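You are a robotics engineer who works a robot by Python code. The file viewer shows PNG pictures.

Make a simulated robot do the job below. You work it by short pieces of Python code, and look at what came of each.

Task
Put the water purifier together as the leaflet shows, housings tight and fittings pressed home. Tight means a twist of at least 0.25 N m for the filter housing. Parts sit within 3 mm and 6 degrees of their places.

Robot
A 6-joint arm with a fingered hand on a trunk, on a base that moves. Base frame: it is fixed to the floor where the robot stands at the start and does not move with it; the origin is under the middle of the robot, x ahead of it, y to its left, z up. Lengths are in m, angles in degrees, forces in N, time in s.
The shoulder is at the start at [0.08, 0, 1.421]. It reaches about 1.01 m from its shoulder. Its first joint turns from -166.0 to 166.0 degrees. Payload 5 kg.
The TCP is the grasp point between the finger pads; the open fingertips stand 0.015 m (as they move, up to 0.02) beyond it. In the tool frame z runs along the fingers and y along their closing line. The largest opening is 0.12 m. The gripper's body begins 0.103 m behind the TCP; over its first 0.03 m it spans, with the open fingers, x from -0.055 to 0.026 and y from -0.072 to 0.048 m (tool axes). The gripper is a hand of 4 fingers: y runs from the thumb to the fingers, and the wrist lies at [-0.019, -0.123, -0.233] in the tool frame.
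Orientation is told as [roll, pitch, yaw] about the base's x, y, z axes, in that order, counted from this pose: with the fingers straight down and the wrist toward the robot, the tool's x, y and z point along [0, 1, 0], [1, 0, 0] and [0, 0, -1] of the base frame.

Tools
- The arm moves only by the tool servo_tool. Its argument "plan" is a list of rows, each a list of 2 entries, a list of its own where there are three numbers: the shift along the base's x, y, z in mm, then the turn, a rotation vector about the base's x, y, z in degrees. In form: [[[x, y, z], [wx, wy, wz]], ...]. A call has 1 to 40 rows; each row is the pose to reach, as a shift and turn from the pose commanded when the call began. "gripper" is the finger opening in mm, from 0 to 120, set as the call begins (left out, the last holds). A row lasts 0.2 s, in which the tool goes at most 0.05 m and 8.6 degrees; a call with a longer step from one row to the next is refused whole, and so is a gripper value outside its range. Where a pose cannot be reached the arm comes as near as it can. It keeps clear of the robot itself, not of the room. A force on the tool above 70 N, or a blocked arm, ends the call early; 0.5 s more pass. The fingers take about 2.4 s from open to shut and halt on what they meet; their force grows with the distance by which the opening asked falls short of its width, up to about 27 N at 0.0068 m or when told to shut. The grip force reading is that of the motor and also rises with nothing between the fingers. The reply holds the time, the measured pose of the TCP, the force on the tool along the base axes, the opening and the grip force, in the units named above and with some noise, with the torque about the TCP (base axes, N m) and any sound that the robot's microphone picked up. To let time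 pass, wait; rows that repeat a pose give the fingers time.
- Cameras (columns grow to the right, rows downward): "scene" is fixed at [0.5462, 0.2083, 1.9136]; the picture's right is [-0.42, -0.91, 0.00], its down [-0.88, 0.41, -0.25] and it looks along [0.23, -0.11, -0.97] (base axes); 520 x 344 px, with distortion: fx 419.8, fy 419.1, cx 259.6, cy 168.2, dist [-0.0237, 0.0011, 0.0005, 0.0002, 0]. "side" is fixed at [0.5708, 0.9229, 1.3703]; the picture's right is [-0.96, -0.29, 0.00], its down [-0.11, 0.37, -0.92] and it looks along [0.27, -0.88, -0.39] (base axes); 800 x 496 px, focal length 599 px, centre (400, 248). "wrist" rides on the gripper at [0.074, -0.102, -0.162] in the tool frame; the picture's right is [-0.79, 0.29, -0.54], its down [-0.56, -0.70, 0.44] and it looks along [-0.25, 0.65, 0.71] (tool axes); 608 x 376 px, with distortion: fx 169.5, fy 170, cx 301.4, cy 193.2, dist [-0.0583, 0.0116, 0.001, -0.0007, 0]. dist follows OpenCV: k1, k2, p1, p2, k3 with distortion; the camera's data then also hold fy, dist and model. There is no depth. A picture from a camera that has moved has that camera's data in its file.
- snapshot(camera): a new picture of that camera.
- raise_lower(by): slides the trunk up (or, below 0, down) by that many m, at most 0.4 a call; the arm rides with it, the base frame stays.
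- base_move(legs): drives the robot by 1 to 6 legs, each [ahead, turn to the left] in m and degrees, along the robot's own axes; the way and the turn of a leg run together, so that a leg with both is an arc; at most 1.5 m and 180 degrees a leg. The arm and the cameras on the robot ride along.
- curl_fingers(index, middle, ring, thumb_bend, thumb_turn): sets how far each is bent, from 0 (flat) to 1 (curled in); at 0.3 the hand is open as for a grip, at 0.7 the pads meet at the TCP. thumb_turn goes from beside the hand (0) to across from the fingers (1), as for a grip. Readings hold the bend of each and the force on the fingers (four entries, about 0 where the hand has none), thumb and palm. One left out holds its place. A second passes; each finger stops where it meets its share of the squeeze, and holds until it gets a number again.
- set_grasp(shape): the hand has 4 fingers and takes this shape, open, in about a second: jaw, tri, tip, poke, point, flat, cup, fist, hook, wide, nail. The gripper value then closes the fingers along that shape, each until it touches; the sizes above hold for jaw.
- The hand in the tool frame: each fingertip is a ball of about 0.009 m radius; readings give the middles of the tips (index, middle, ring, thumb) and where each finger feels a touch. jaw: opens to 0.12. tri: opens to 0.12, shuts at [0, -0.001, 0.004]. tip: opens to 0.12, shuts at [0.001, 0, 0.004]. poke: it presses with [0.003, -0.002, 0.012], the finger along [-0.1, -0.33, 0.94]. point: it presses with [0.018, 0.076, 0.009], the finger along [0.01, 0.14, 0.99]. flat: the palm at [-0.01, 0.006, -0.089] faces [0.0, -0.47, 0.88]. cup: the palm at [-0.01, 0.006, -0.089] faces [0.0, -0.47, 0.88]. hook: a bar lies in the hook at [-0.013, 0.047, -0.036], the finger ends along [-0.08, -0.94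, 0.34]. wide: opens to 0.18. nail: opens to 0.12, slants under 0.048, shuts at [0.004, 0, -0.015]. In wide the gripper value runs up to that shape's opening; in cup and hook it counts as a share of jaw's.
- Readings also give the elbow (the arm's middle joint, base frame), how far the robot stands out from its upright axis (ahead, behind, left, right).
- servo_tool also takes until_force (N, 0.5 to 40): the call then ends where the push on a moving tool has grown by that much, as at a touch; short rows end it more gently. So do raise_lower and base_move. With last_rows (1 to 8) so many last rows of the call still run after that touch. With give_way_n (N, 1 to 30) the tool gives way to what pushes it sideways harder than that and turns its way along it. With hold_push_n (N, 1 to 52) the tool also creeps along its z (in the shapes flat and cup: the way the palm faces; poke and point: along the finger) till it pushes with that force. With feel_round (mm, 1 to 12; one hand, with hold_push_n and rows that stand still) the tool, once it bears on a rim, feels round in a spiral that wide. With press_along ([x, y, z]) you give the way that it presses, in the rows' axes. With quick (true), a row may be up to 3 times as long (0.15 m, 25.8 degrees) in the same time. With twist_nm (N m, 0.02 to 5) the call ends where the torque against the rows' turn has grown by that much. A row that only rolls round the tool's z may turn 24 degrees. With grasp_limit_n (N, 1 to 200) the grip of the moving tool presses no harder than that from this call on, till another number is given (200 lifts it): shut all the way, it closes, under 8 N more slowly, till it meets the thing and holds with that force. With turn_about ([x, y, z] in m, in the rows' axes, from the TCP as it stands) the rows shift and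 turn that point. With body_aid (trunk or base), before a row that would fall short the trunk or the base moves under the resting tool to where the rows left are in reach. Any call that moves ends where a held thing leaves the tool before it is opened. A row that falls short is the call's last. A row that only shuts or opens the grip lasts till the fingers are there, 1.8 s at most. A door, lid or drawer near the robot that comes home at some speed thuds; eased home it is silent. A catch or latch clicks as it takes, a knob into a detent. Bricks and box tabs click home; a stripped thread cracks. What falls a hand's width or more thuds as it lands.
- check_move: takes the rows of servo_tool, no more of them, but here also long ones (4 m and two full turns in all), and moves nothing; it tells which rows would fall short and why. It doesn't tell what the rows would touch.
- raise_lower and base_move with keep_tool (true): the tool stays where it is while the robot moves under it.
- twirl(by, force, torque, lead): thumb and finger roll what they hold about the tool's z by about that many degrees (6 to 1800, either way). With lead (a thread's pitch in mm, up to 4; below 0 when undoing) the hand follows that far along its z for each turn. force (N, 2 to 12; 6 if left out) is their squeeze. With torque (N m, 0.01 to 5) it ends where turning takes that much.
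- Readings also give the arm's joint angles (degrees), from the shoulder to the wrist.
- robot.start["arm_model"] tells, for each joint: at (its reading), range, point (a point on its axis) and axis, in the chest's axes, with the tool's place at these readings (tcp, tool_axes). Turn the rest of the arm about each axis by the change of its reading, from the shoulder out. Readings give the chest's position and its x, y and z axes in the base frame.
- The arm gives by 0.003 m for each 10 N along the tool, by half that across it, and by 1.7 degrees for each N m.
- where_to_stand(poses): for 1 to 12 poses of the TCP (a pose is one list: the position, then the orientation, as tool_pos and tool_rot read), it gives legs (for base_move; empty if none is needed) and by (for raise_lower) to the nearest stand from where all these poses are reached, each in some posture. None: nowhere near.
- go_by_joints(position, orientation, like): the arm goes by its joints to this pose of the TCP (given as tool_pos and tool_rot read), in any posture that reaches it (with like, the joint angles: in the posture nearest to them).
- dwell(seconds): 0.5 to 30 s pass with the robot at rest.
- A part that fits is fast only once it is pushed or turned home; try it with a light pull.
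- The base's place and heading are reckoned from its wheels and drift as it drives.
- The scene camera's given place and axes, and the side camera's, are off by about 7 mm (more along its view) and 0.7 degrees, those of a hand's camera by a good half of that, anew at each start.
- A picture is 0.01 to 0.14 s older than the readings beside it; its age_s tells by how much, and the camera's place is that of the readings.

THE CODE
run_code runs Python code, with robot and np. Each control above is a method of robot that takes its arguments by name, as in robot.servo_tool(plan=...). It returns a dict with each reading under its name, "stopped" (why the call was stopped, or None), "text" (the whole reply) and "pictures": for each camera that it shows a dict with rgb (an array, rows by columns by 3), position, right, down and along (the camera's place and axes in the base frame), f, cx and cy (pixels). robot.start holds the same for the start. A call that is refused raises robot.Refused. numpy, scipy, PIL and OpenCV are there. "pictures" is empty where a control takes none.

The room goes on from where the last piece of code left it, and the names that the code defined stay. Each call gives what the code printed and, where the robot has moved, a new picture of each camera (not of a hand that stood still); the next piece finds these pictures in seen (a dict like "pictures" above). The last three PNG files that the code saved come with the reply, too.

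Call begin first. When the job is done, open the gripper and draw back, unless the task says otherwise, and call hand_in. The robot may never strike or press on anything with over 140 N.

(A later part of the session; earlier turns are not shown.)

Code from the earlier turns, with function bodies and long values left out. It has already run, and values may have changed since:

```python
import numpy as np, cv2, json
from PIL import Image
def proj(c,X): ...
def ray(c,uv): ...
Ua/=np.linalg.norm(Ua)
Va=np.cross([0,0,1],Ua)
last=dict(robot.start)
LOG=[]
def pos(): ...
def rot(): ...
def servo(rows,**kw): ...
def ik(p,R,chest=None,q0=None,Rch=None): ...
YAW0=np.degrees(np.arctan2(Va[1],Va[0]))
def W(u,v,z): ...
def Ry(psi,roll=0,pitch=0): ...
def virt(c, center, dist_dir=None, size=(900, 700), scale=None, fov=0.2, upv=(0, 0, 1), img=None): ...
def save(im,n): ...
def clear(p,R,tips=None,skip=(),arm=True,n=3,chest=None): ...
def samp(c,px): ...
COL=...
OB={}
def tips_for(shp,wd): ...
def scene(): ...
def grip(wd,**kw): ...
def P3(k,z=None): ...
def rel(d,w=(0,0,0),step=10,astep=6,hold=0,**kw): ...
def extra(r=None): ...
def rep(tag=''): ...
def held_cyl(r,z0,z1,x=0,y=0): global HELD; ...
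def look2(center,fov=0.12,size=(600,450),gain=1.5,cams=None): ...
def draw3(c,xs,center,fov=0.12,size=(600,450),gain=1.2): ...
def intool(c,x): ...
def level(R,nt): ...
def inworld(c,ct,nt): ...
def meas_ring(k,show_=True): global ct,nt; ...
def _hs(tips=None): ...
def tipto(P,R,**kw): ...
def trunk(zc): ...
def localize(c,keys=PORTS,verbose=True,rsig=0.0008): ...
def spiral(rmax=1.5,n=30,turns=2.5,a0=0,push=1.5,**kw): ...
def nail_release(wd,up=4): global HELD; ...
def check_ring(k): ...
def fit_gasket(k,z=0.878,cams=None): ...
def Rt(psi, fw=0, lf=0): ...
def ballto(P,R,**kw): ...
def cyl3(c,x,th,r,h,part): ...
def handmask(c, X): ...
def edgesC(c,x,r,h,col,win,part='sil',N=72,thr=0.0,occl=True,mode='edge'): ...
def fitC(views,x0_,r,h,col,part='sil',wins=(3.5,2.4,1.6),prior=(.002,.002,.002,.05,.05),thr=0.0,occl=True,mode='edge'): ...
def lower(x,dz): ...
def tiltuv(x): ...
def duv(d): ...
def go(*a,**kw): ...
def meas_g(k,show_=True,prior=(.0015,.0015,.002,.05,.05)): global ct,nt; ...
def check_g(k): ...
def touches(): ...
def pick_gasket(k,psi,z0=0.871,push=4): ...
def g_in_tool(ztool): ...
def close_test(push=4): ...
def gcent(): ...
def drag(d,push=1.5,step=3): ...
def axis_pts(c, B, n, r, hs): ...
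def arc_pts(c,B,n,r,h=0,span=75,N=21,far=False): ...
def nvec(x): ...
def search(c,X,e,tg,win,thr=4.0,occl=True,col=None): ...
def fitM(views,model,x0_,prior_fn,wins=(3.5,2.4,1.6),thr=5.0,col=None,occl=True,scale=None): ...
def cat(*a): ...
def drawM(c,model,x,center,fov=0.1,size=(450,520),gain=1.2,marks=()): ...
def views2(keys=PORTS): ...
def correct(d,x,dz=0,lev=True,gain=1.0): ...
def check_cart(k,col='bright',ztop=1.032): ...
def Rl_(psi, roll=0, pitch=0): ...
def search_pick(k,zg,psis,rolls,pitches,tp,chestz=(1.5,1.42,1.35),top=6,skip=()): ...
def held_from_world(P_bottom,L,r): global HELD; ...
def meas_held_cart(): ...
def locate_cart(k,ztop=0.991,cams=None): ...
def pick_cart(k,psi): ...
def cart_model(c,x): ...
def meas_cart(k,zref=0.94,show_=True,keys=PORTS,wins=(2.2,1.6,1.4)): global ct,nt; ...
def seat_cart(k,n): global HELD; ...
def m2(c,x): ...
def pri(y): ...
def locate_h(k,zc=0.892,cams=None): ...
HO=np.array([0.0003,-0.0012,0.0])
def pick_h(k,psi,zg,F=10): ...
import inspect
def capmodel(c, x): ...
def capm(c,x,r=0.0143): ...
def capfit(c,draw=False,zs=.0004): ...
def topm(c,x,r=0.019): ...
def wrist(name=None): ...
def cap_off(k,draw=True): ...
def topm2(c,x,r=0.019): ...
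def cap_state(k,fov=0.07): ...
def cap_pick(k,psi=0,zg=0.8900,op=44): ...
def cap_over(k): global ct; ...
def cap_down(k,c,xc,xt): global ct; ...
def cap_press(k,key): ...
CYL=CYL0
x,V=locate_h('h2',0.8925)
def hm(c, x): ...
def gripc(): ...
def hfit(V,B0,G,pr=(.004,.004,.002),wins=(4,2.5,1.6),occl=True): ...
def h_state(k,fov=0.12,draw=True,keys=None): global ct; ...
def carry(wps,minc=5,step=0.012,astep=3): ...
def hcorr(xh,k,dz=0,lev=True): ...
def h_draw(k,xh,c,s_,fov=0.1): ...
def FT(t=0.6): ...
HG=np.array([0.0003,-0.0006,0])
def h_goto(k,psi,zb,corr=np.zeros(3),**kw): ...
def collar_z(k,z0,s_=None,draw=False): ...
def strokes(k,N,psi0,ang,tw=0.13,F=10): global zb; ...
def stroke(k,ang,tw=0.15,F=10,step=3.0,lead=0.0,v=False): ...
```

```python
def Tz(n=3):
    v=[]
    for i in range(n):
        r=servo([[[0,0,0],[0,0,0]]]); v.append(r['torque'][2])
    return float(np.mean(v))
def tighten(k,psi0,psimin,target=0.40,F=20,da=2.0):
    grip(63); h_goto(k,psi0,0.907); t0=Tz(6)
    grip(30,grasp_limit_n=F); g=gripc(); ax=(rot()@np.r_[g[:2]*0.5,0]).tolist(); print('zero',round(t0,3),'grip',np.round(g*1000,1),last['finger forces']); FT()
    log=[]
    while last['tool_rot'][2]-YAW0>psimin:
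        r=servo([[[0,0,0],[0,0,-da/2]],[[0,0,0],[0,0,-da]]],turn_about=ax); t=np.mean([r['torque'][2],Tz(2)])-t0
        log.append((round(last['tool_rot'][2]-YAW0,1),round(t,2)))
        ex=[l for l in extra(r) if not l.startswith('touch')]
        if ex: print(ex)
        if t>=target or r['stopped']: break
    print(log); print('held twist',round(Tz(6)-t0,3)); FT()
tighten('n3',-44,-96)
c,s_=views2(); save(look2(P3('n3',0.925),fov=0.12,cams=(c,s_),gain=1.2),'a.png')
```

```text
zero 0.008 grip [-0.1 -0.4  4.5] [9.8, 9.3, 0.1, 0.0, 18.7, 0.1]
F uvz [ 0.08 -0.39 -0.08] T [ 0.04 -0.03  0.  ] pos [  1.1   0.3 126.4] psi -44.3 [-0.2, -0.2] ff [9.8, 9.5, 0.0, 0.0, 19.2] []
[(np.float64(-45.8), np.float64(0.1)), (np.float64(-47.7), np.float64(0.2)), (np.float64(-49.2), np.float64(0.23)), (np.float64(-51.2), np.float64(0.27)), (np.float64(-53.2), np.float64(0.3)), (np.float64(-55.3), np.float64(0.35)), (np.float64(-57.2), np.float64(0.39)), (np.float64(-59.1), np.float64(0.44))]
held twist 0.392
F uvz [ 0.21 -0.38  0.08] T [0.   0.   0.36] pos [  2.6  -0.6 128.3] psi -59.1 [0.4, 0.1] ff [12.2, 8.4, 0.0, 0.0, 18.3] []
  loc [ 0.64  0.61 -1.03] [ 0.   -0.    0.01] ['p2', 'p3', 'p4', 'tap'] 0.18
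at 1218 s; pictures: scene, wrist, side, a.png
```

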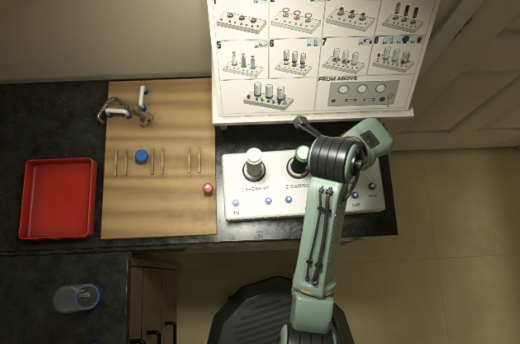

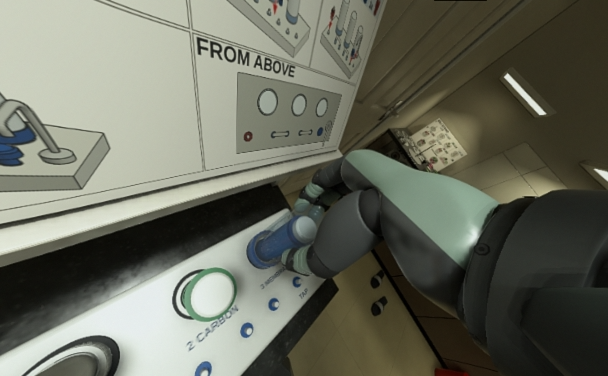

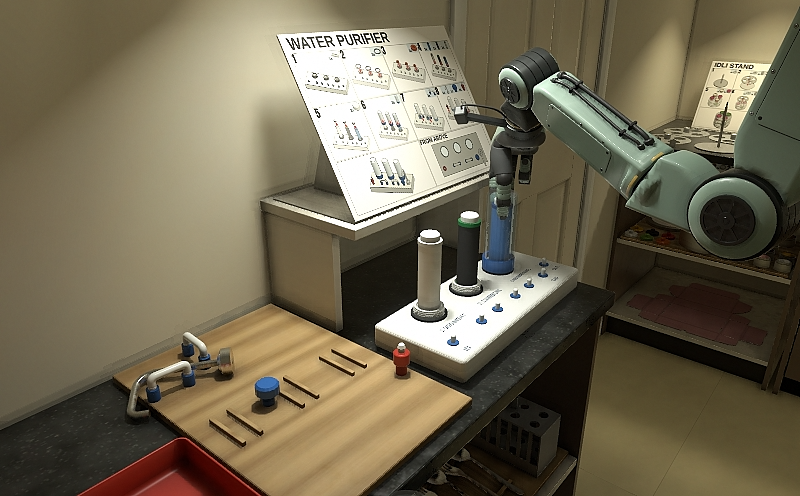

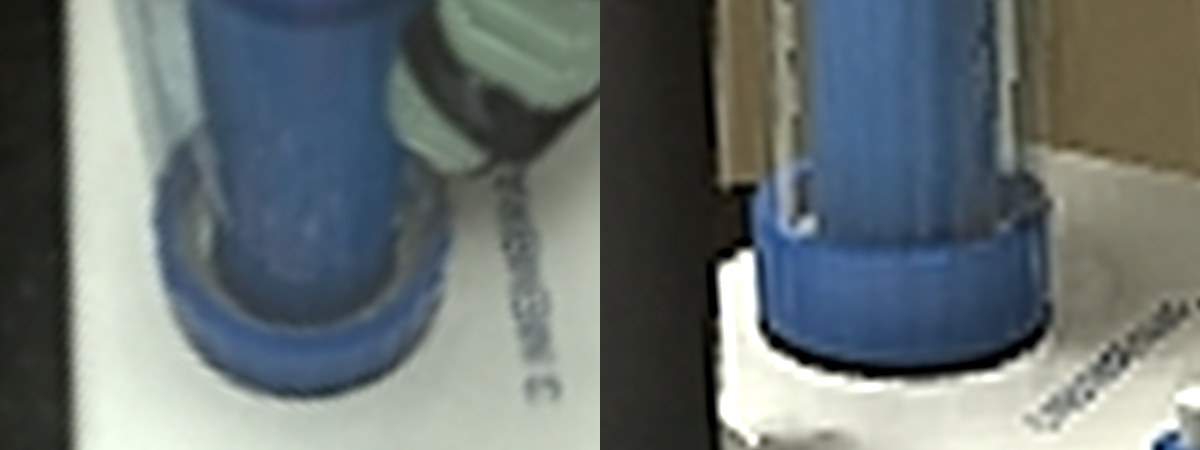

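```python
grip(66); FT(); CYL['cb'][2]=0.030; CYL['cb'][4]=1.056
rel([0,0,60],step=8)
go(W(-0.22,0.60,1.12),Ry(-35),step=0.02,gripper=80)
go(W(-0.55,0.52,1.12),Ry(25),step=0.03,astep=5)
print(clear(P3('h1',0.988)-Ry(80)@HO,Ry(80),tips=tips_for('tri',80),skip=('h1',)))
go(P3('h1',1.075),Ry(80),step=0.025,astep=5,hold=2)
x,V=locate_h('h1',0.882,cams=[])
V=V+[scene()]
save(np.hstack([draw3(v,[(x,0.0298),(lower(x,0.0205),0.0298),(lower(x,-0.125),0.028)],x[:3]+[0,0,0.05],fov=0.25,size=(600,600),gain=1.5) for v in V]),'a.png')
```

```text
F uvz [-0.14 -0.09  0.07] T [ 0.03 -0.01  0.  ] pos [  2.6  -0.8 128.2] psi -59.8 [0.3, -0.1] ff [0.1, 0.0, 0.0, 0.0, 0.0] []
go [-0.218  0.598  1.119] psi -34.8 err [-2.7 -1.4 -1.1] clr (27, 'cb') stop None
go [-0.553  0.52   1.121] psi 24.7 err [1.3 2.2 1. ] clr (54, 'cb') stop None
Traceback (most recent call last):
  File "code162", line 5, in <module>
    print(clear(P3('h1',0.988)-Ry(80)@HO,Ry(80),tips=tips_for('tri',80),skip=('h1',)))
                                                     ~~~~~~~~^^^^^^^^^^
  File "code23", line 5, in tips_for
    ws=[0,15,30,45,60,70,90]; A=np.array([FT[(shp,w)] for w in ws])
                                          ~~^^^^^^^^^
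TypeError: 'function' object is not subscriptable
at 1228 s; pictures: scene, wrist, side
```

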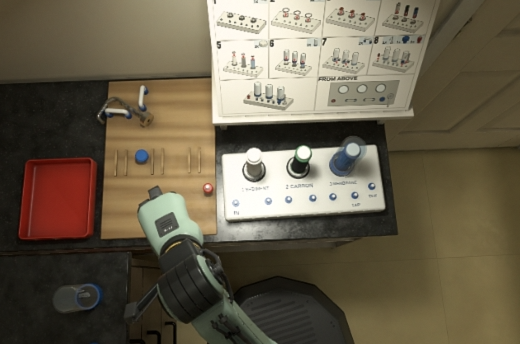

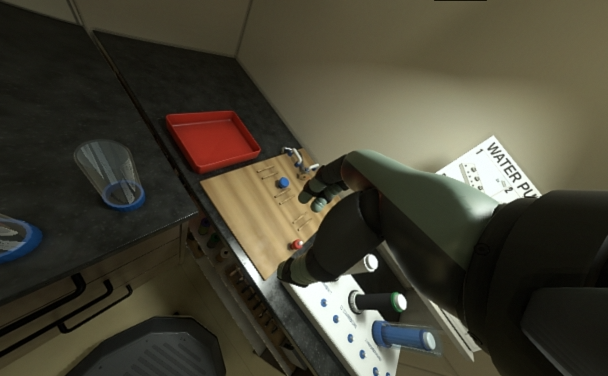

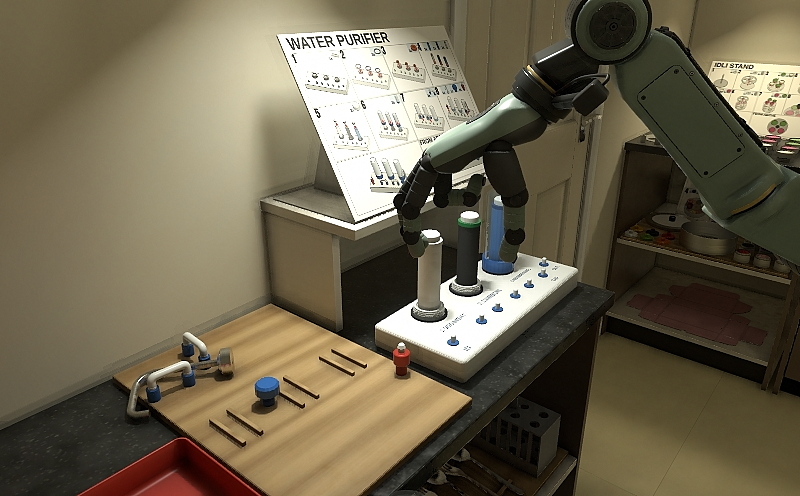

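```python
FQ=FT
from collections import defaultdict
D_=defaultdict(list)
for r in LOG:
    if 'fingertips' in r and 'shape' in r and max(r['finger forces'])<0.5: D_[r['shape']].append((r['width']*1000,np.array(r['fingertips'])))
FT={}
for shp,L in D_.items():
    w=np.array([a for a,b in L]); T=np.array([b for a,b in L]); print(shp,len(L),sorted(set(np.round(w/5)*5)))
    if np.ptp(w)>40:
        for ww in [0,15,30,45,60,70,90]:
            wt=np.exp(-0.5*((w-ww)/8)**2)+1e-9; Aa=np.c_[np.ones_like(w),w-ww]*np.sqrt(wt)[:,None]
            FT[(shp,ww)]=np.linalg.lstsq(Aa,T.reshape(len(w),-1)*np.sqrt(wt)[:,None],rcond=None)[0][0].reshape(4,3)
print(np.round(tips_for('tri',80),4),last['fingertips']); print(np.round(tips_for('tip',20),4))
def tighten(k,psi0,psimin,target=0.40,F=20,da=2.0):
    grip(63); h_goto(k,psi0,0.907); t0=Tz(6)
    grip(30,grasp_limit_n=F); g=gripc(); ax=(rot()@np.r_[g[:2]*0.5,0]).tolist(); print('zero',round(t0,3),'grip',np.round(g*1000,1),last['finger forces']); FQ()
    log=[]
    while last['tool_rot'][2]-YAW0>psimin:
        r=servo([[[0,0,0],[0,0,-da/2]],[[0,0,0],[0,0,-da]]],turn_about=ax); t=np.mean([r['torque'][2],Tz(2)])-t0
        log.append((round(float(last['tool_rot'][2]-YAW0),1),round(float(t),2)))
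        ex=[l for l in extra(r) if not l.startswith('touch')]
        if ex: print(ex)
        if t>=target or r['stopped']: break
    print(log); print('held twist',round(Tz(6)-t0,3)); FQ()
print(clear(P3('h1',0.988)-Ry(80)@HO,Ry(80),tips=tips_for('tri',80),skip=('h1',)))
go(P3('h1',1.075),Ry(80),step=0.025,astep=5,hold=2)
x,V=locate_h('h1',0.882,cams=[])
save(np.hstack([draw3(v,[(x,0.0298),(lower(x,0.0205),0.0298),(lower(x,-0.125),0.028)],x[:3]+[0,0,0.05],fov=0.25,size=(600,600),gain=1.5) for v in V]),'a.png')
```

```text
jaw 49 [np.float64(0.0), np.float64(15.0), np.float64(25.0), np.float64(45.0), np.float64(60.0), np.float64(70.0), np.float64(90.0), np.float64(115.0), np.float64(120.0)]
nail 79 [np.float64(0.0), np.float64(15.0), np.float64(20.0), np.float64(30.0), np.float64(40.0), np.float64(45.0), np.float64(50.0), np.float64(55.0), np.float64(60.0), np.float64(70.0), np.float64(90.0), np.float64(110.0), np.float64(115.0)]
tip 19 [np.float64(0.0), np.float64(15.0), np.float64(30.0), np.float64(40.0), np.float64(45.0), np.float64(60.0), np.float64(70.0), np.float64(90.0), np.float64(110.0)]
tri 215 [np.float64(0.0), np.float64(10.0), np.float64(25.0), np.float64(30.0), np.float64(35.0), np.float64(40.0), np.float64(45.0), np.float64(50.0), np.float64(55.0), np.float64(60.0), np.float64(65.0), np.float64(70.0), np.float64(75.0), np.float64(80.0), np.float64(85.0), np.float64(90.0), np.float64(110.0), np.float64(115.0)]
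point 28 [np.float64(0.0), np.float64(115.0)]
poke 1 [np.float64(0.0)]
[[ 0.0114  0.0486  0.0049]
 [-0.011   0.0485  0.005 ]
 [-0.033  -0.0084 -0.0654]
 [ 0.     -0.0502  0.0037]] [[0.0116, 0.0485, 0.0048], [-0.0108, 0.0482, 0.0053], [-0.0332, -0.0087, -0.0647], [-0.0003, -0.05, 0.0032]]
[[ 0.0015  0.0179  0.0055]
 [-0.0117 -0.0041 -0.0563]
 [-0.0331 -0.0086 -0.0653]
 [ 0.0001 -0.0196  0.003 ]]
([(95, 'h3'), (114, 'side'), (119, 'tray')], ([-46.0, 4.0, 0.0, 106.0, 13.0, -75.0, -20.0], 0.0))
go [-0.8    0.411  1.074] psi 79.9 err [ 1.3 -1.2 -1. ] clr (56, 'h1') stop None
h1 [-800.2  405.8  882.2] 0.21 [52]
at 1231 s; pictures: scene, wrist, side, a.png
```

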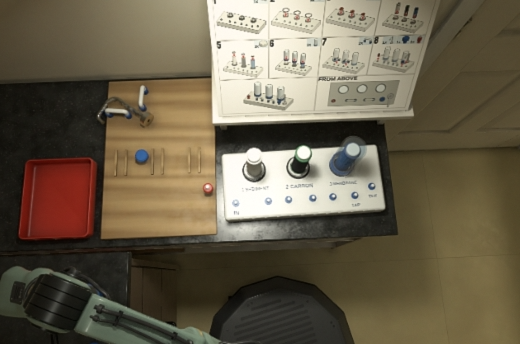

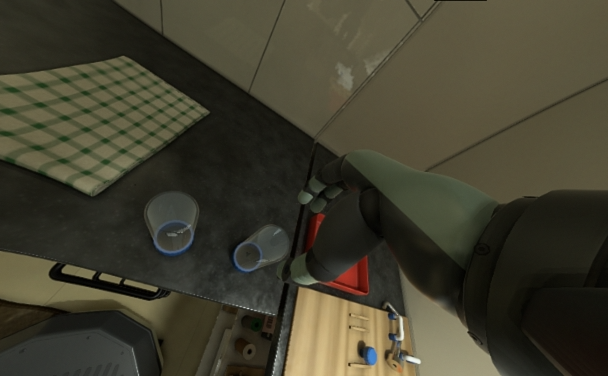

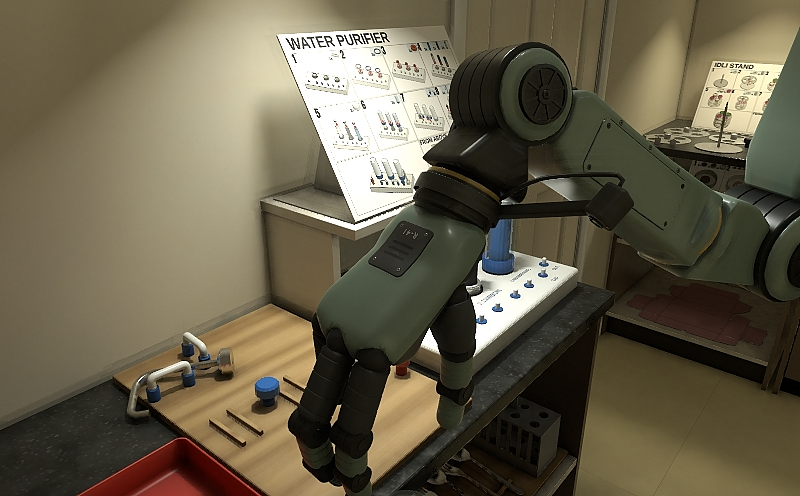

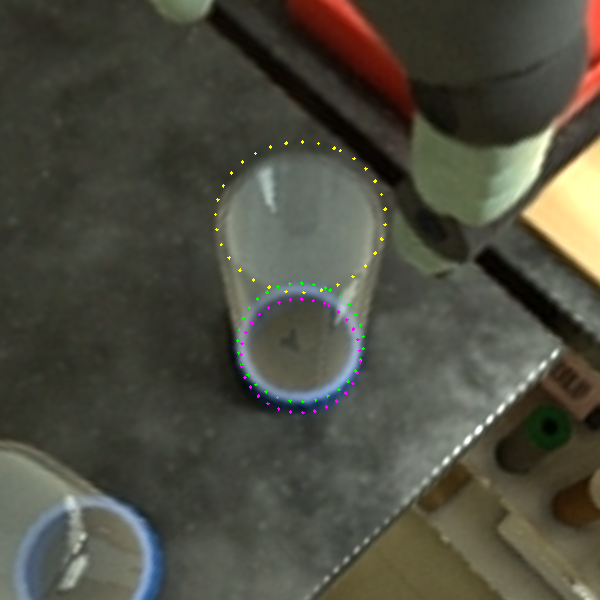

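```python
OB['h1'][:2]=W(-0.8003,0.407,0)[:2]
def pick_h2(k,psi,zg,F=10):
    R=Ry(psi); p=P3(k,0)-R@HG
    go(p+[0,0,zg+0.04],R,minc=2,step=0.012,hold=1)
    go(p+[0,0,zg],R,skip=(k,),step=0.008,until_force=4,minc=4,hold=1)
    grip(30,grasp_limit_n=F); rep(); print('gripc',np.round(gripc()*1000,1)); held_cyl(0.030,-0.019,0.127); del CYL[k]
pick_h2('h1',80,0.987)
rel([0,0,20],step=4); rep(); print(np.round(gripc()*1000,1))
for u,v,psi in [(-0.70,0.50,60),(-0.55,0.58,25),(-0.42,0.60,0),(-0.30,0.61,-25),(-0.272,0.683,-45)]:
    print(ik(W(u,v,1.195),Ry(psi))[:2])
```

```text
go [-0.8    0.407  1.027] psi 80.5 err [-0.9 -1.   0.3] clr (16, 'h1') stop None
go [-0.802  0.407  0.987] psi 80.1 err [ 0.4  1.4 -0.2] clr (93, 'h3') stop None
 uvz [-0.802, 0.407, 0.987] psi 80.1 rp [0.1, -0.2] F [-0.11, -0.04, 0.19] T [0.0, -0.01, 0.0] w 0.0484 g 9.8 ff [4.6, 4.8, 0.0, 0.0, 9.2, 0.1] ['touch: [[0.0086, 0.026, 0.0044], [-0.0079, 0.0263, 0.0047], -, [-0.0002, -0.0288, 0.0042]]']
gripc [-0.4 -1.8  4.7]
 uvz [-0.8, 0.408, 1.007] psi 80.1 rp [0.1, -0.1] F [0.8, -0.4, -1.0] T [0.01, 0.01, 0.02] w 0.0469 g 9.9 ff [5.2, 4.8, 0.1, 0.1, 9.7, 0.0] ['touch: [[0.0094, 0.0256, 0.005], [-0.0094, 0.0251, 0.0051], -, [-0.0002, -0.0303, 0.0042]]']
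[ 0.1 -1.9  4.7]
(array([ -32.,   14.,    0.,  133.,   10., -111.,   -9.]), 0.0)
(array([ -15.,   10.,    0.,  140.,   -2., -113.,    2.]), 0.0)
(array([  -1.,    7.,    0.,  145.,   -9., -115.,    7.]), 0.0)
(array([  13.,    7.,    0.,  144.,  -16., -115.,   13.]), 0.013)
(array([  11.,   17.,    0.,  129.,  -29., -115.,   27.]), 0.004)
at 1237 s; pictures: scene, wrist, side
```

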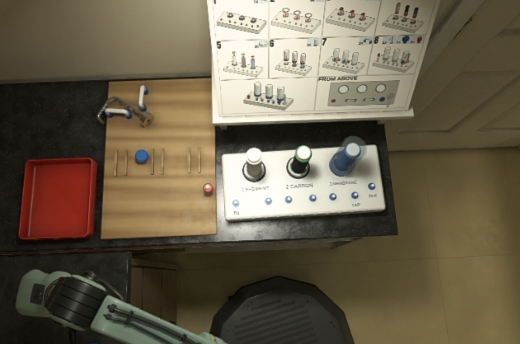

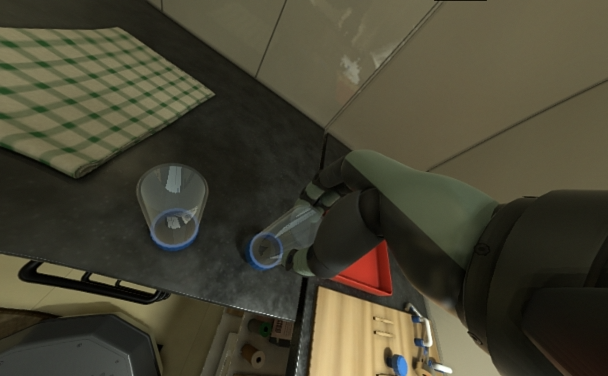

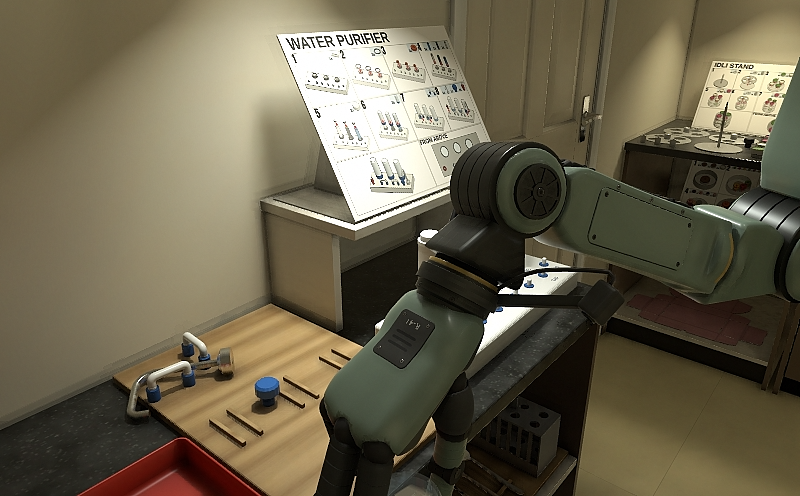

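```python
ct=np.array([0.0002,-0.0015,0.127]); GCh=np.array([0.0002,-0.0012,0.0045])
R=Ry(-20); k=K_='n2'
wps=[(np.r_[pos()[:2],1.09],rot()),(W(-0.56,0.54,1.11),Ry(28)),(W(-0.285,0.60,1.12),Ry(-15)),(W(-0.275,0.615,1.185),Ry(-15)),(P3(k,1.058)-R@ct,R)]
for p,R_ in wps: print(ik(p,R_)[:2])
carry(wps,step=0.015,astep=3)
servo([[[0,0,0],[0,0,0]]]*2)
xh,G,c,s_=h_state('n2')
```

```text
(array([-46.,   9.,   0., 118.,  12., -91., -16.]), 0.0)
(array([-20.,  -4.,   0., 138.,  -3., -96.,   3.]), 0.0)
(array([ 20.,  -4.,   0., 140.,  -5., -98.,   5.]), 0.0)
(array([  22.,    6.,    0.,  143.,   -4., -112.,    3.]), 0.0)
(array([  19.,   14.,    0.,  131.,   -9., -109.,    8.]), 0.0)
[-0.802  0.407  1.09 ] 0.0469 [5.1, 4.7, 0.0, 0.0, 9.4, 0.0] []
[-0.56  0.54  1.11] 0.0469 [5.1, 4.9, 0.1, 0.0, 9.4, 0.1] []
[-0.283  0.6    1.119] 0.0469 [4.7, 4.8, 0.0, 0.0, 9.8, 0.0] []
[-0.278  0.617  1.186] 0.0469 [4.5, 4.9, 0.1, 0.0, 9.4, 0.1] []
[-0.269  0.682  1.184] 0.0469 [4.5, 5.1, 0.1, 0.0, 9.3, 0.1] []
  loc [-0.64  1.04 -0.96] [-0.03  0.01  0.03] ['in', 'p1', 'p2', 'p3', 'p4', 'tap', 'out'] 0.14
 h 0.38 [53, 70] tool [  1.4  -0.1 127. ] tilt [ 0.2 -1. ] off [  0.6  -1.  151.3] grip off [  1.1  -3.1 273.8]
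at 1251 s; pictures: scene, wrist, side, a.png
```

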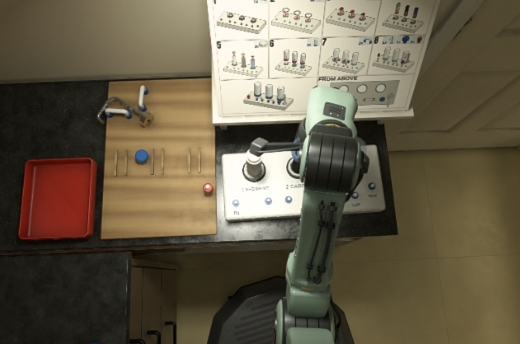

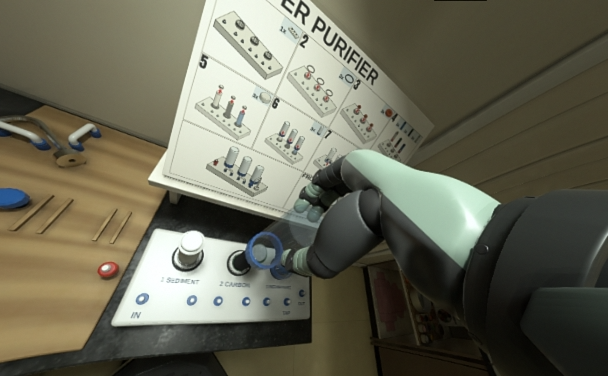

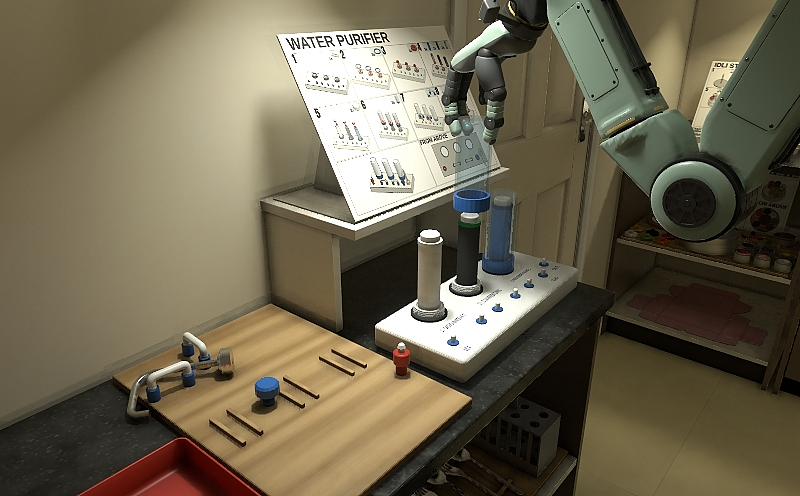

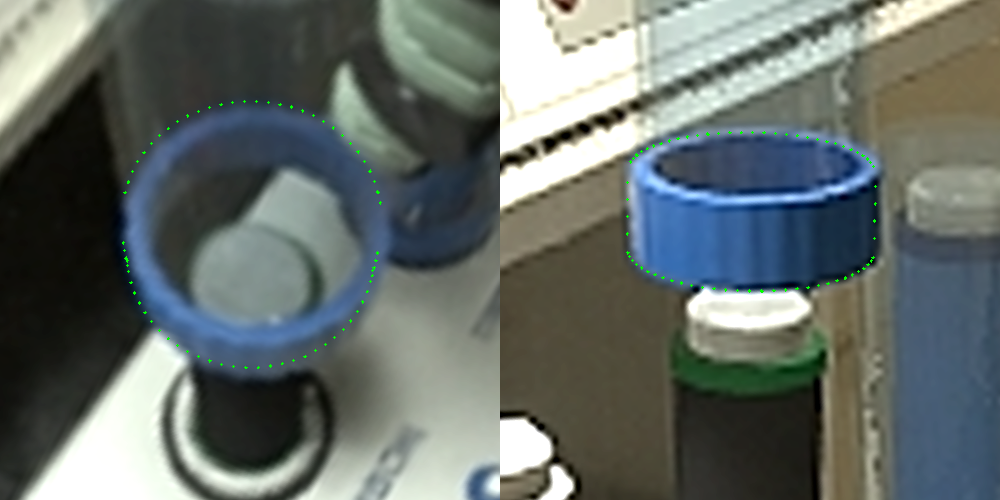

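```python
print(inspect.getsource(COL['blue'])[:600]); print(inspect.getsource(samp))
_,_,_,mod=hfit([c,s_],xh[:3],G)
ims=[]
for col in ('blue','blue2',None):
    ok,q,nn=search(c,*mod(c,xh),3.5,5,True,col)
    vc=virt(c,xh[:3],size=(450,450),fov=0.1); im=vc['rgb'].copy()
    for p_,o in zip(q,ok):
        X=c['position']+ray(c,p_)[0]*0.3; pp=proj(vc,X)[0]; cv2.circle(im,(int(pp[0]),int(pp[1])),2,(0,255,0) if o else (255,0,0),-1)
    ims.append(im)
save(np.hstack(ims),'a.png')
```

```text
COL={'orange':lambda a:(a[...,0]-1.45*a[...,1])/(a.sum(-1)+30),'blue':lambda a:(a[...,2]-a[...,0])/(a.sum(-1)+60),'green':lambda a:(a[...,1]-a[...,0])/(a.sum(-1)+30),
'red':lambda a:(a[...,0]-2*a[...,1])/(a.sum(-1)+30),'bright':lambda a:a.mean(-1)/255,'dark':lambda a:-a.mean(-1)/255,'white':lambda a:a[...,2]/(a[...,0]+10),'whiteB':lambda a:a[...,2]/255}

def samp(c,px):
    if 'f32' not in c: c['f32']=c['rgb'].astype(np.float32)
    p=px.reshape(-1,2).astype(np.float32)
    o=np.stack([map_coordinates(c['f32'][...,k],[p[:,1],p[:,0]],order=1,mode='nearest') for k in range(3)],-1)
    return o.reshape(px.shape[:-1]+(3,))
at 1251 s; pictures: a.png
```

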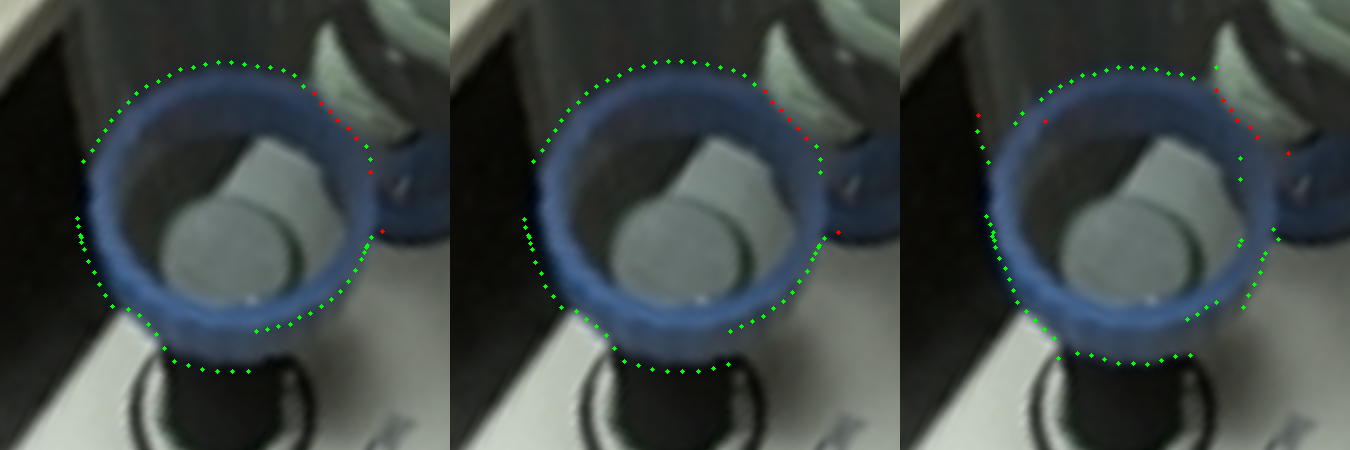

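```python
def hfit(V,B0,G,pr=(.004,.004,.002),wins=(3,2.2,1.6),occl=True):
    def full(y):
        n=G-y; return np.r_[y,n[:2]/n[2]]
    def mod(c,y):
        x=full(y); n=nvec(x); B=x[:3]
        return cat(axis_pts(c,B,n,0.030,np.linspace(0.004,0.017,4)),arc_pts(c,B,n,0.030,0.0003,span=82,N=31),arc_pts(c,B,n,0.0295,0.0205,span=82,N=31,far=True))
    y,e,n=fitM(V,mod,B0,lambda y:(y-B0)/np.array(pr),col=None,thr=5,wins=wins,scale=[.001]*3,occl=occl)
    return full(y),e,n,(lambda c,x:mod(c,x[:3]))
xh,G,c,s_=h_state('n2'); ct=intool(c,xh)[0]; a1=np.array(Image.open('a.png'))
print(ct)
d=xh[:3]-P3('n2',0.905); rel(np.r_[-d[:2],0]*1000-0.3*Ua-0.5*Va,step=2,hold=2)
r=rel([0,0,-45],step=3,until_force=2.5,hold=2); print(r['stopped']); rep()
xh,G,c,s_=h_state('n2'); save(np.vstack([a1,np.array(Image.open('a.png'))]),'a.png')
```

```text
loc [-0.61  1.07 -0.92] [-0.03  0.01  0.02] ['in', 'p1', 'p2', 'p3', 'p4', 'tap', 'out'] 0.12
 h 0.22 [62, 64] tool [  1.4  -2.1 127.2] tilt [ 0.5 -0.1] off [ -0.1  -2.9 151.1] grip off [  1.1  -3.  273.8]
[ 0.0014 -0.0021  0.1272]
None
 uvz [-0.27, 0.685, 1.138] psi -19.9 rp [0.0, -0.3] F [0.33, 0.03, -0.73] T [-0.01, -0.02, 0.01] w 0.0469 g 10.0 ff [4.5, 5.0, 0.1, 0.0, 9.2, 0.1] ['touch: [[0.0104, 0.0247, 0.0043], [-0.0088, 0.0251, 0.0046], -, [0.0005, -0.029, 0.0042]]']
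  loc [-0.27  0.21 -0.01] [-0.15  0.01  0.01] ['in', 'p1', 'p2', 'p3', 'p4', 'tap', 'out'] 0.15
 h 0.25 [55, 60] tool [  1.4  -2.9 127.4] tilt [0.6 0.2] off [  0.2   0.2 105.7] grip off [  1.4   0.7 228.6]
at 1255 s; pictures: scene, wrist, side, a.png
```

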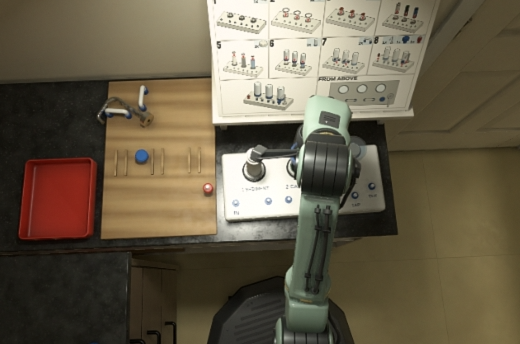

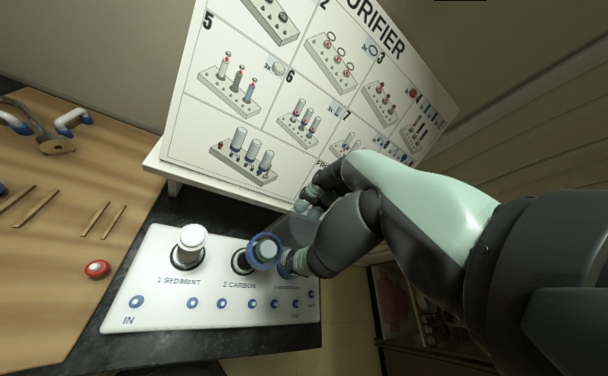

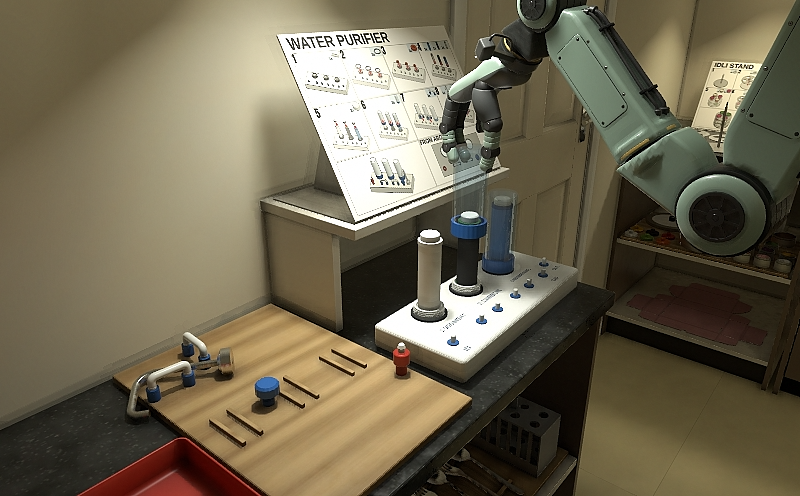

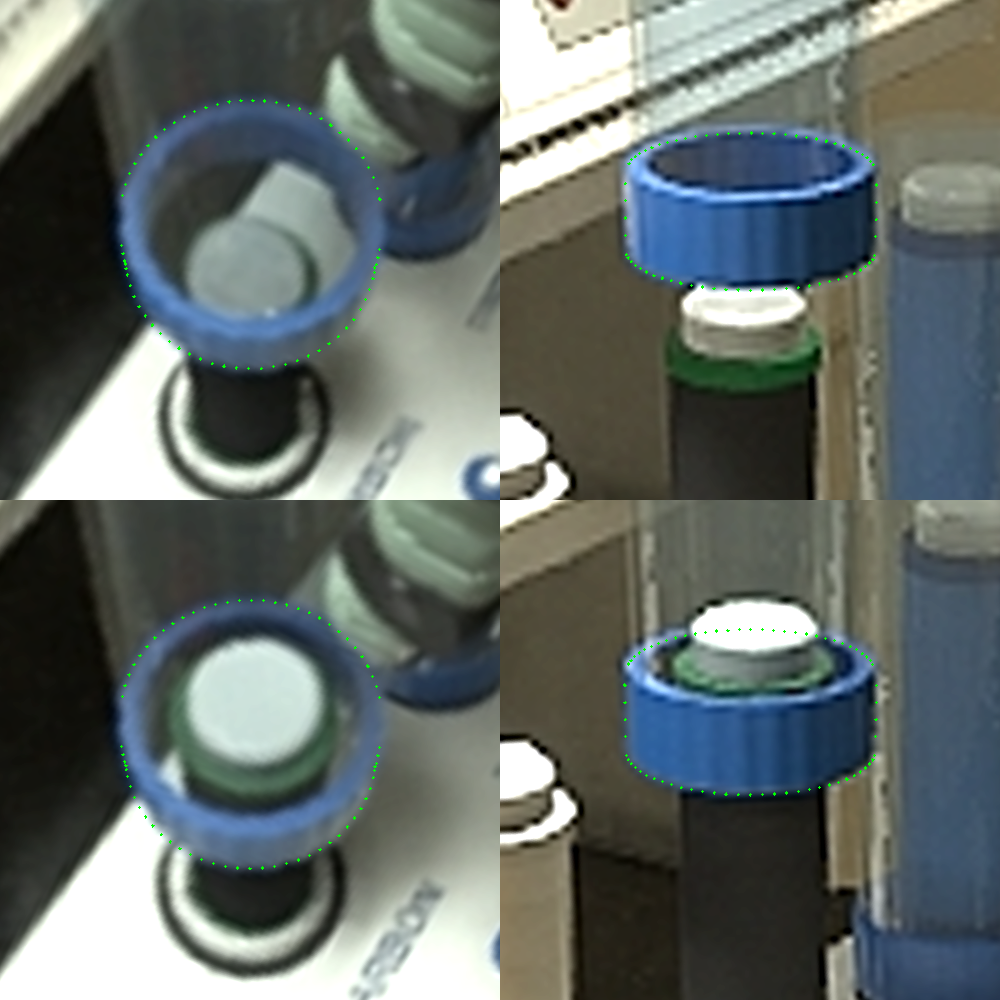

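```python
ct=intool(c,xh)[0]
n=14; ax=(rot()@np.r_[ct[:2]*0.7,0]).tolist()
r=servo([[[0,0,-25*(i+1)/n],[0,0,-28*(i+1)/n]] for i in range(n)]+[[[0,0,-25],[0,0,-28]]]*2,turn_about=ax,until_force=2.5); print(r['stopped'])
xh,G,c,s_=h_state('n2',draw=False); ct=intool(c,xh)[0]
r=hcorr(xh,'n2',dz=21.5-(xh[2]-0.905)*1000); print(r['stopped']); rep()
xh,G,c,s_=h_state('n2',draw=False); h_draw('n2',xh,c,s_)
```

```text
None
  loc [-0.65 -0.58 -0.7 ] [-0.01  0.   -0.  ] ['in', 'p1', 'p2', 'p3', 'p4'] 0.18
 h 0.4 [49, 60] tool [  1.7  -3.3 127.4] tilt [ 1.2 -0.1] off [ 0.2  0.9 80.7] grip off [  2.7   0.6 203.7]
None
 uvz [-0.272, 0.684, 1.055] psi -47.9 rp [-0.6, -0.8] F [0.14, 0.02, -1.11] T [0.0, 0.0, -0.01] w 0.0471 g 10.4 ff [4.9, 4.9, 0.0, 0.0, 9.4, 0.1] ['touch: [[0.008, 0.0248, 0.0048], [-0.0092, 0.0249, 0.0041], -, [0.0005, -0.0296, 0.0039]]']
  loc [-0.31  0.03 -0.49] [-0.01  0.   -0.03] ['in', 'p1', 'p2', 'p3', 'p4'] 0.19
 h 0.63 [56, 41] tool [  1.6  -5.5 128.1] tilt [0.9 0.8] off [-3.6 -1.9 20.8] grip off [ -1.6  -0.2 144.4]
at 1263 s; pictures: scene, wrist, side, a.png
```

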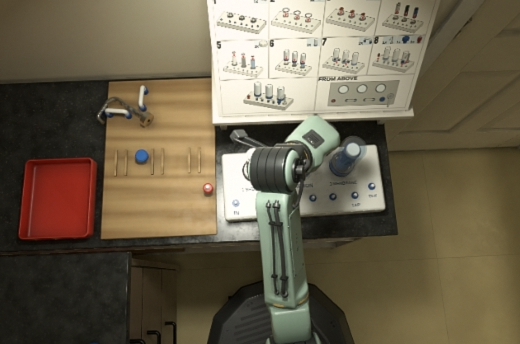

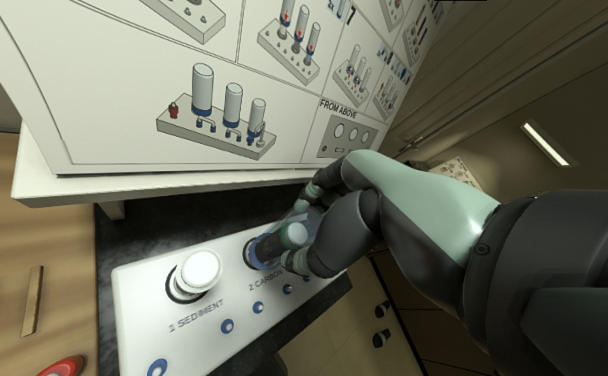

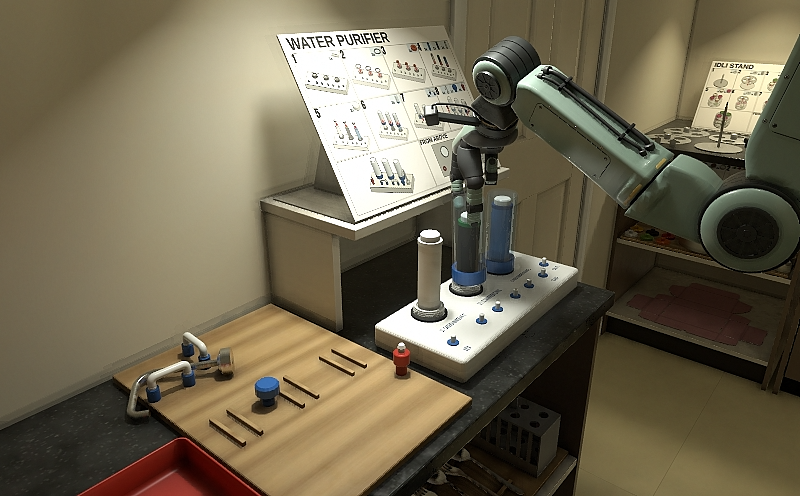

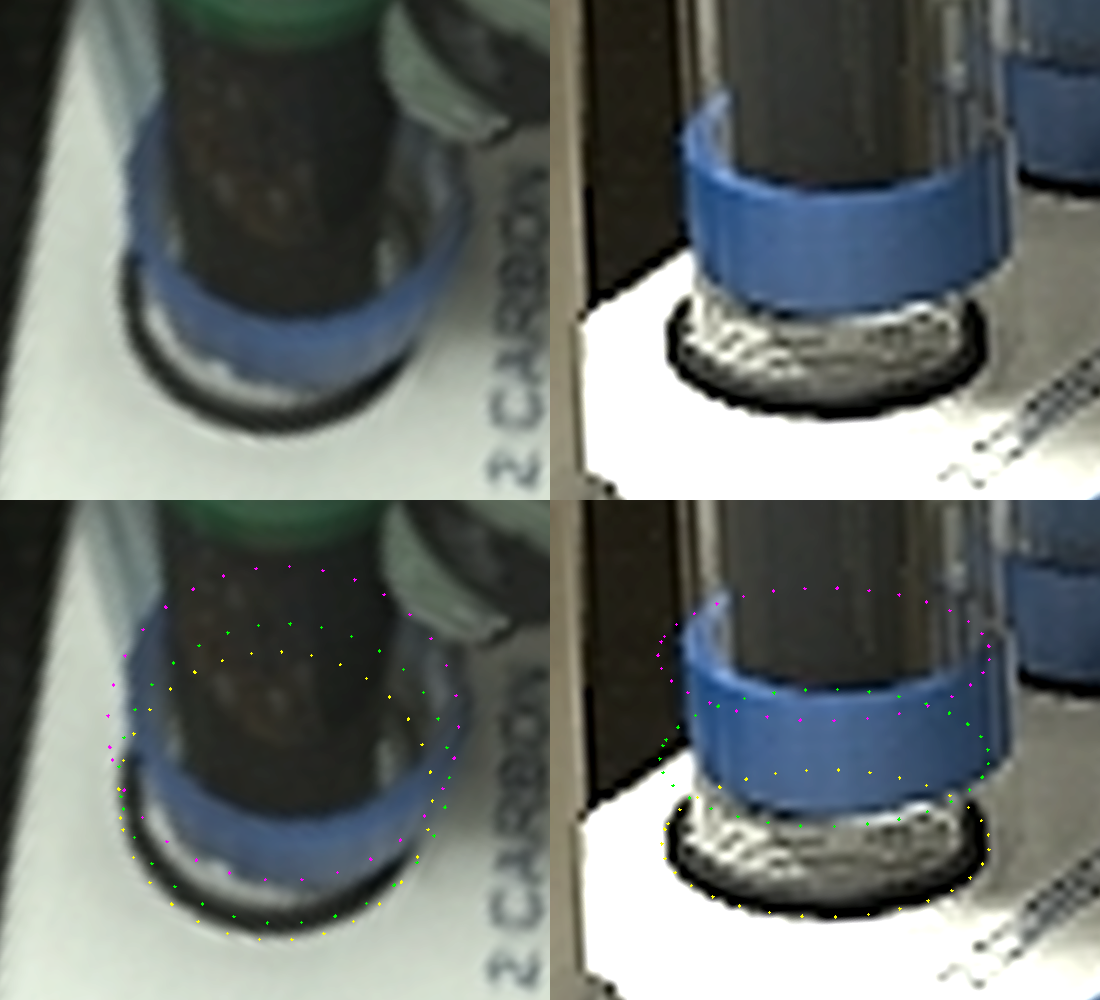

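```python
B0=P3('n2',0.9265)+0.002*Ua-0.004*Va
xh,e,n,mod=hfit([c,s_],B0,G,pr=(.002,.002,.001),wins=(1.6,1.4)); print(e,n,np.round(intool(c,xh)[0]*1000,1),tiltuv(xh),duv(xh[:3]-P3('n2',0.905)),gripc())
h_draw('n2',xh,c,s_)
```

```text
0.48 [47, 50] [ -2.8  -3.1 127.1] [-1.3  1.5] [ 1.2 -3.5 21.9] [-0.0001 -0.0019  0.0041]
at 1263 s; pictures: a.png
```

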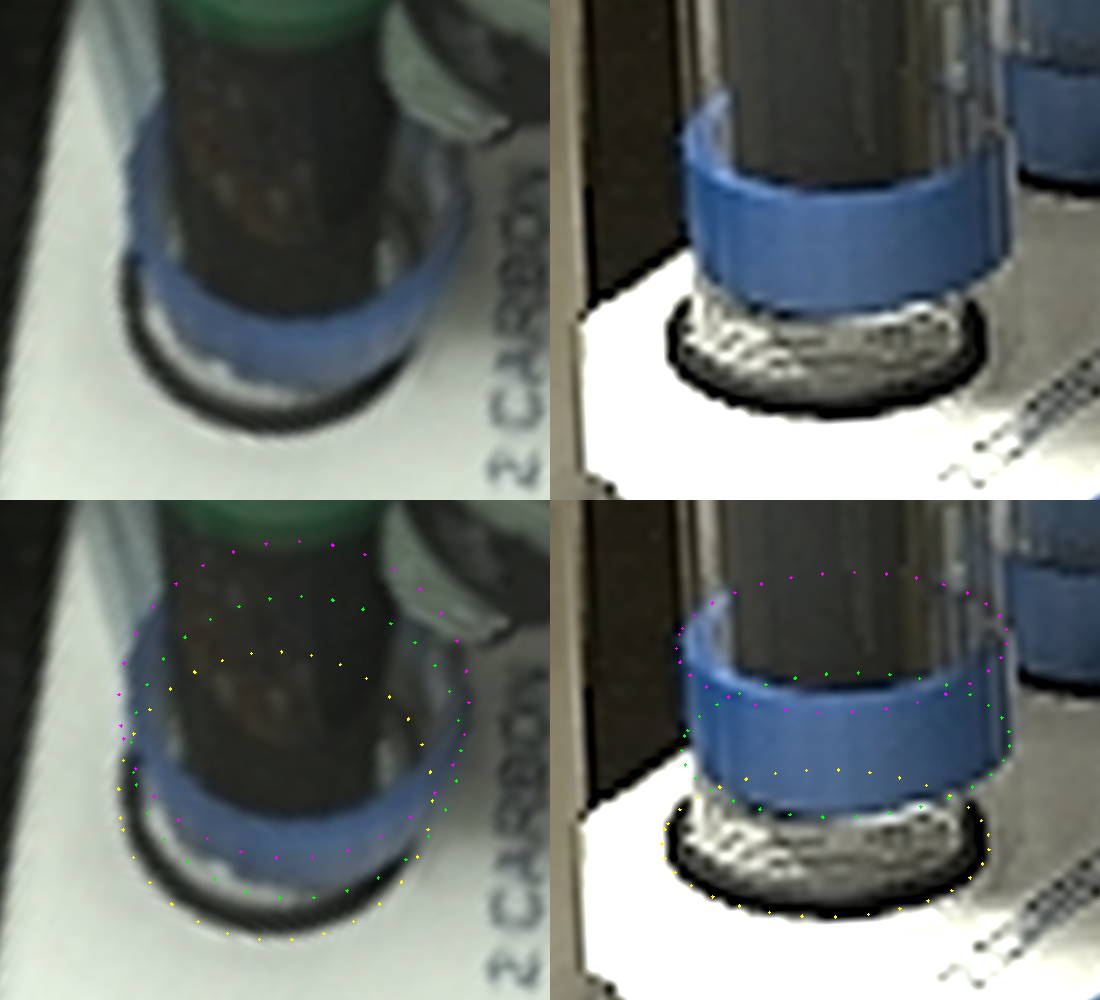

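```python
def hcorr2(k,db,dg,dz=0):
    # db, dg: present offsets (U,V in mm) of the bottom and of the grip
    b=(db[0]*Ua+db[1]*Va)/1000; g=(dg[0]*Ua+dg[1]*Va)/1000; L=0.123
    n=(g-b)/L+[0,0,1]; w=np.cross(n/np.linalg.norm(n),[0,0,1.])
    return rel(-g*1000+[0,0,dz],np.degrees(w),step=1.5,astep=0.6,hold=3,until_force=2.5)
r=hcorr2('n2',(1.8,-3.8),(-1.2,-0.2),dz=-1.5); print(r['stopped']); rep()
def h_look(k,B0):
    c,s_=views2(); G=c['tp']+c['tR']@GCh
    xh,e,n,mod=hfit([c,s_],B0,G,pr=(.002,.002,.001),wins=(1.6,1.4)); print(e,n,np.round(intool(c,xh)[0]*1000,1),tiltuv(xh),duv(xh[:3]-P3(k,0.905)),'grip',duv(G-P3(k,0.905)))
    h_draw(k,xh,c,s_); return xh,G,c,s_
xh,G,c,s_=h_look('n2',P3('n2',0.9255))
```

```text
None
 uvz [-0.272, 0.684, 1.053] psi -47.9 rp [1.3, -1.1] F [0.49, 0.08, -1.07] T [0.01, 0.01, 0.0] w 0.0467 g 10.1 ff [5.6, 5.1, 0.0, 0.0, 9.6, 0.0] ['touch: [[0.0089, 0.0255, 0.005], [-0.0088, 0.0248, 0.0046], -, [0.0005, -0.0305, 0.0043]]']
  loc [-1.13 -0.85 -0.04] [-0.01  0.   -0.04] ['in', 'p1', 'p2', 'p3', 'p4'] 0.17
0.31 [52, 52] [ -1.3  -3.9 126.8] [ 0.5 -0.3] [-0.5  0.3 21.2] grip [  0.7  -0.4 143.5]
at 1265 s; pictures: scene, wrist, side, a.png
```

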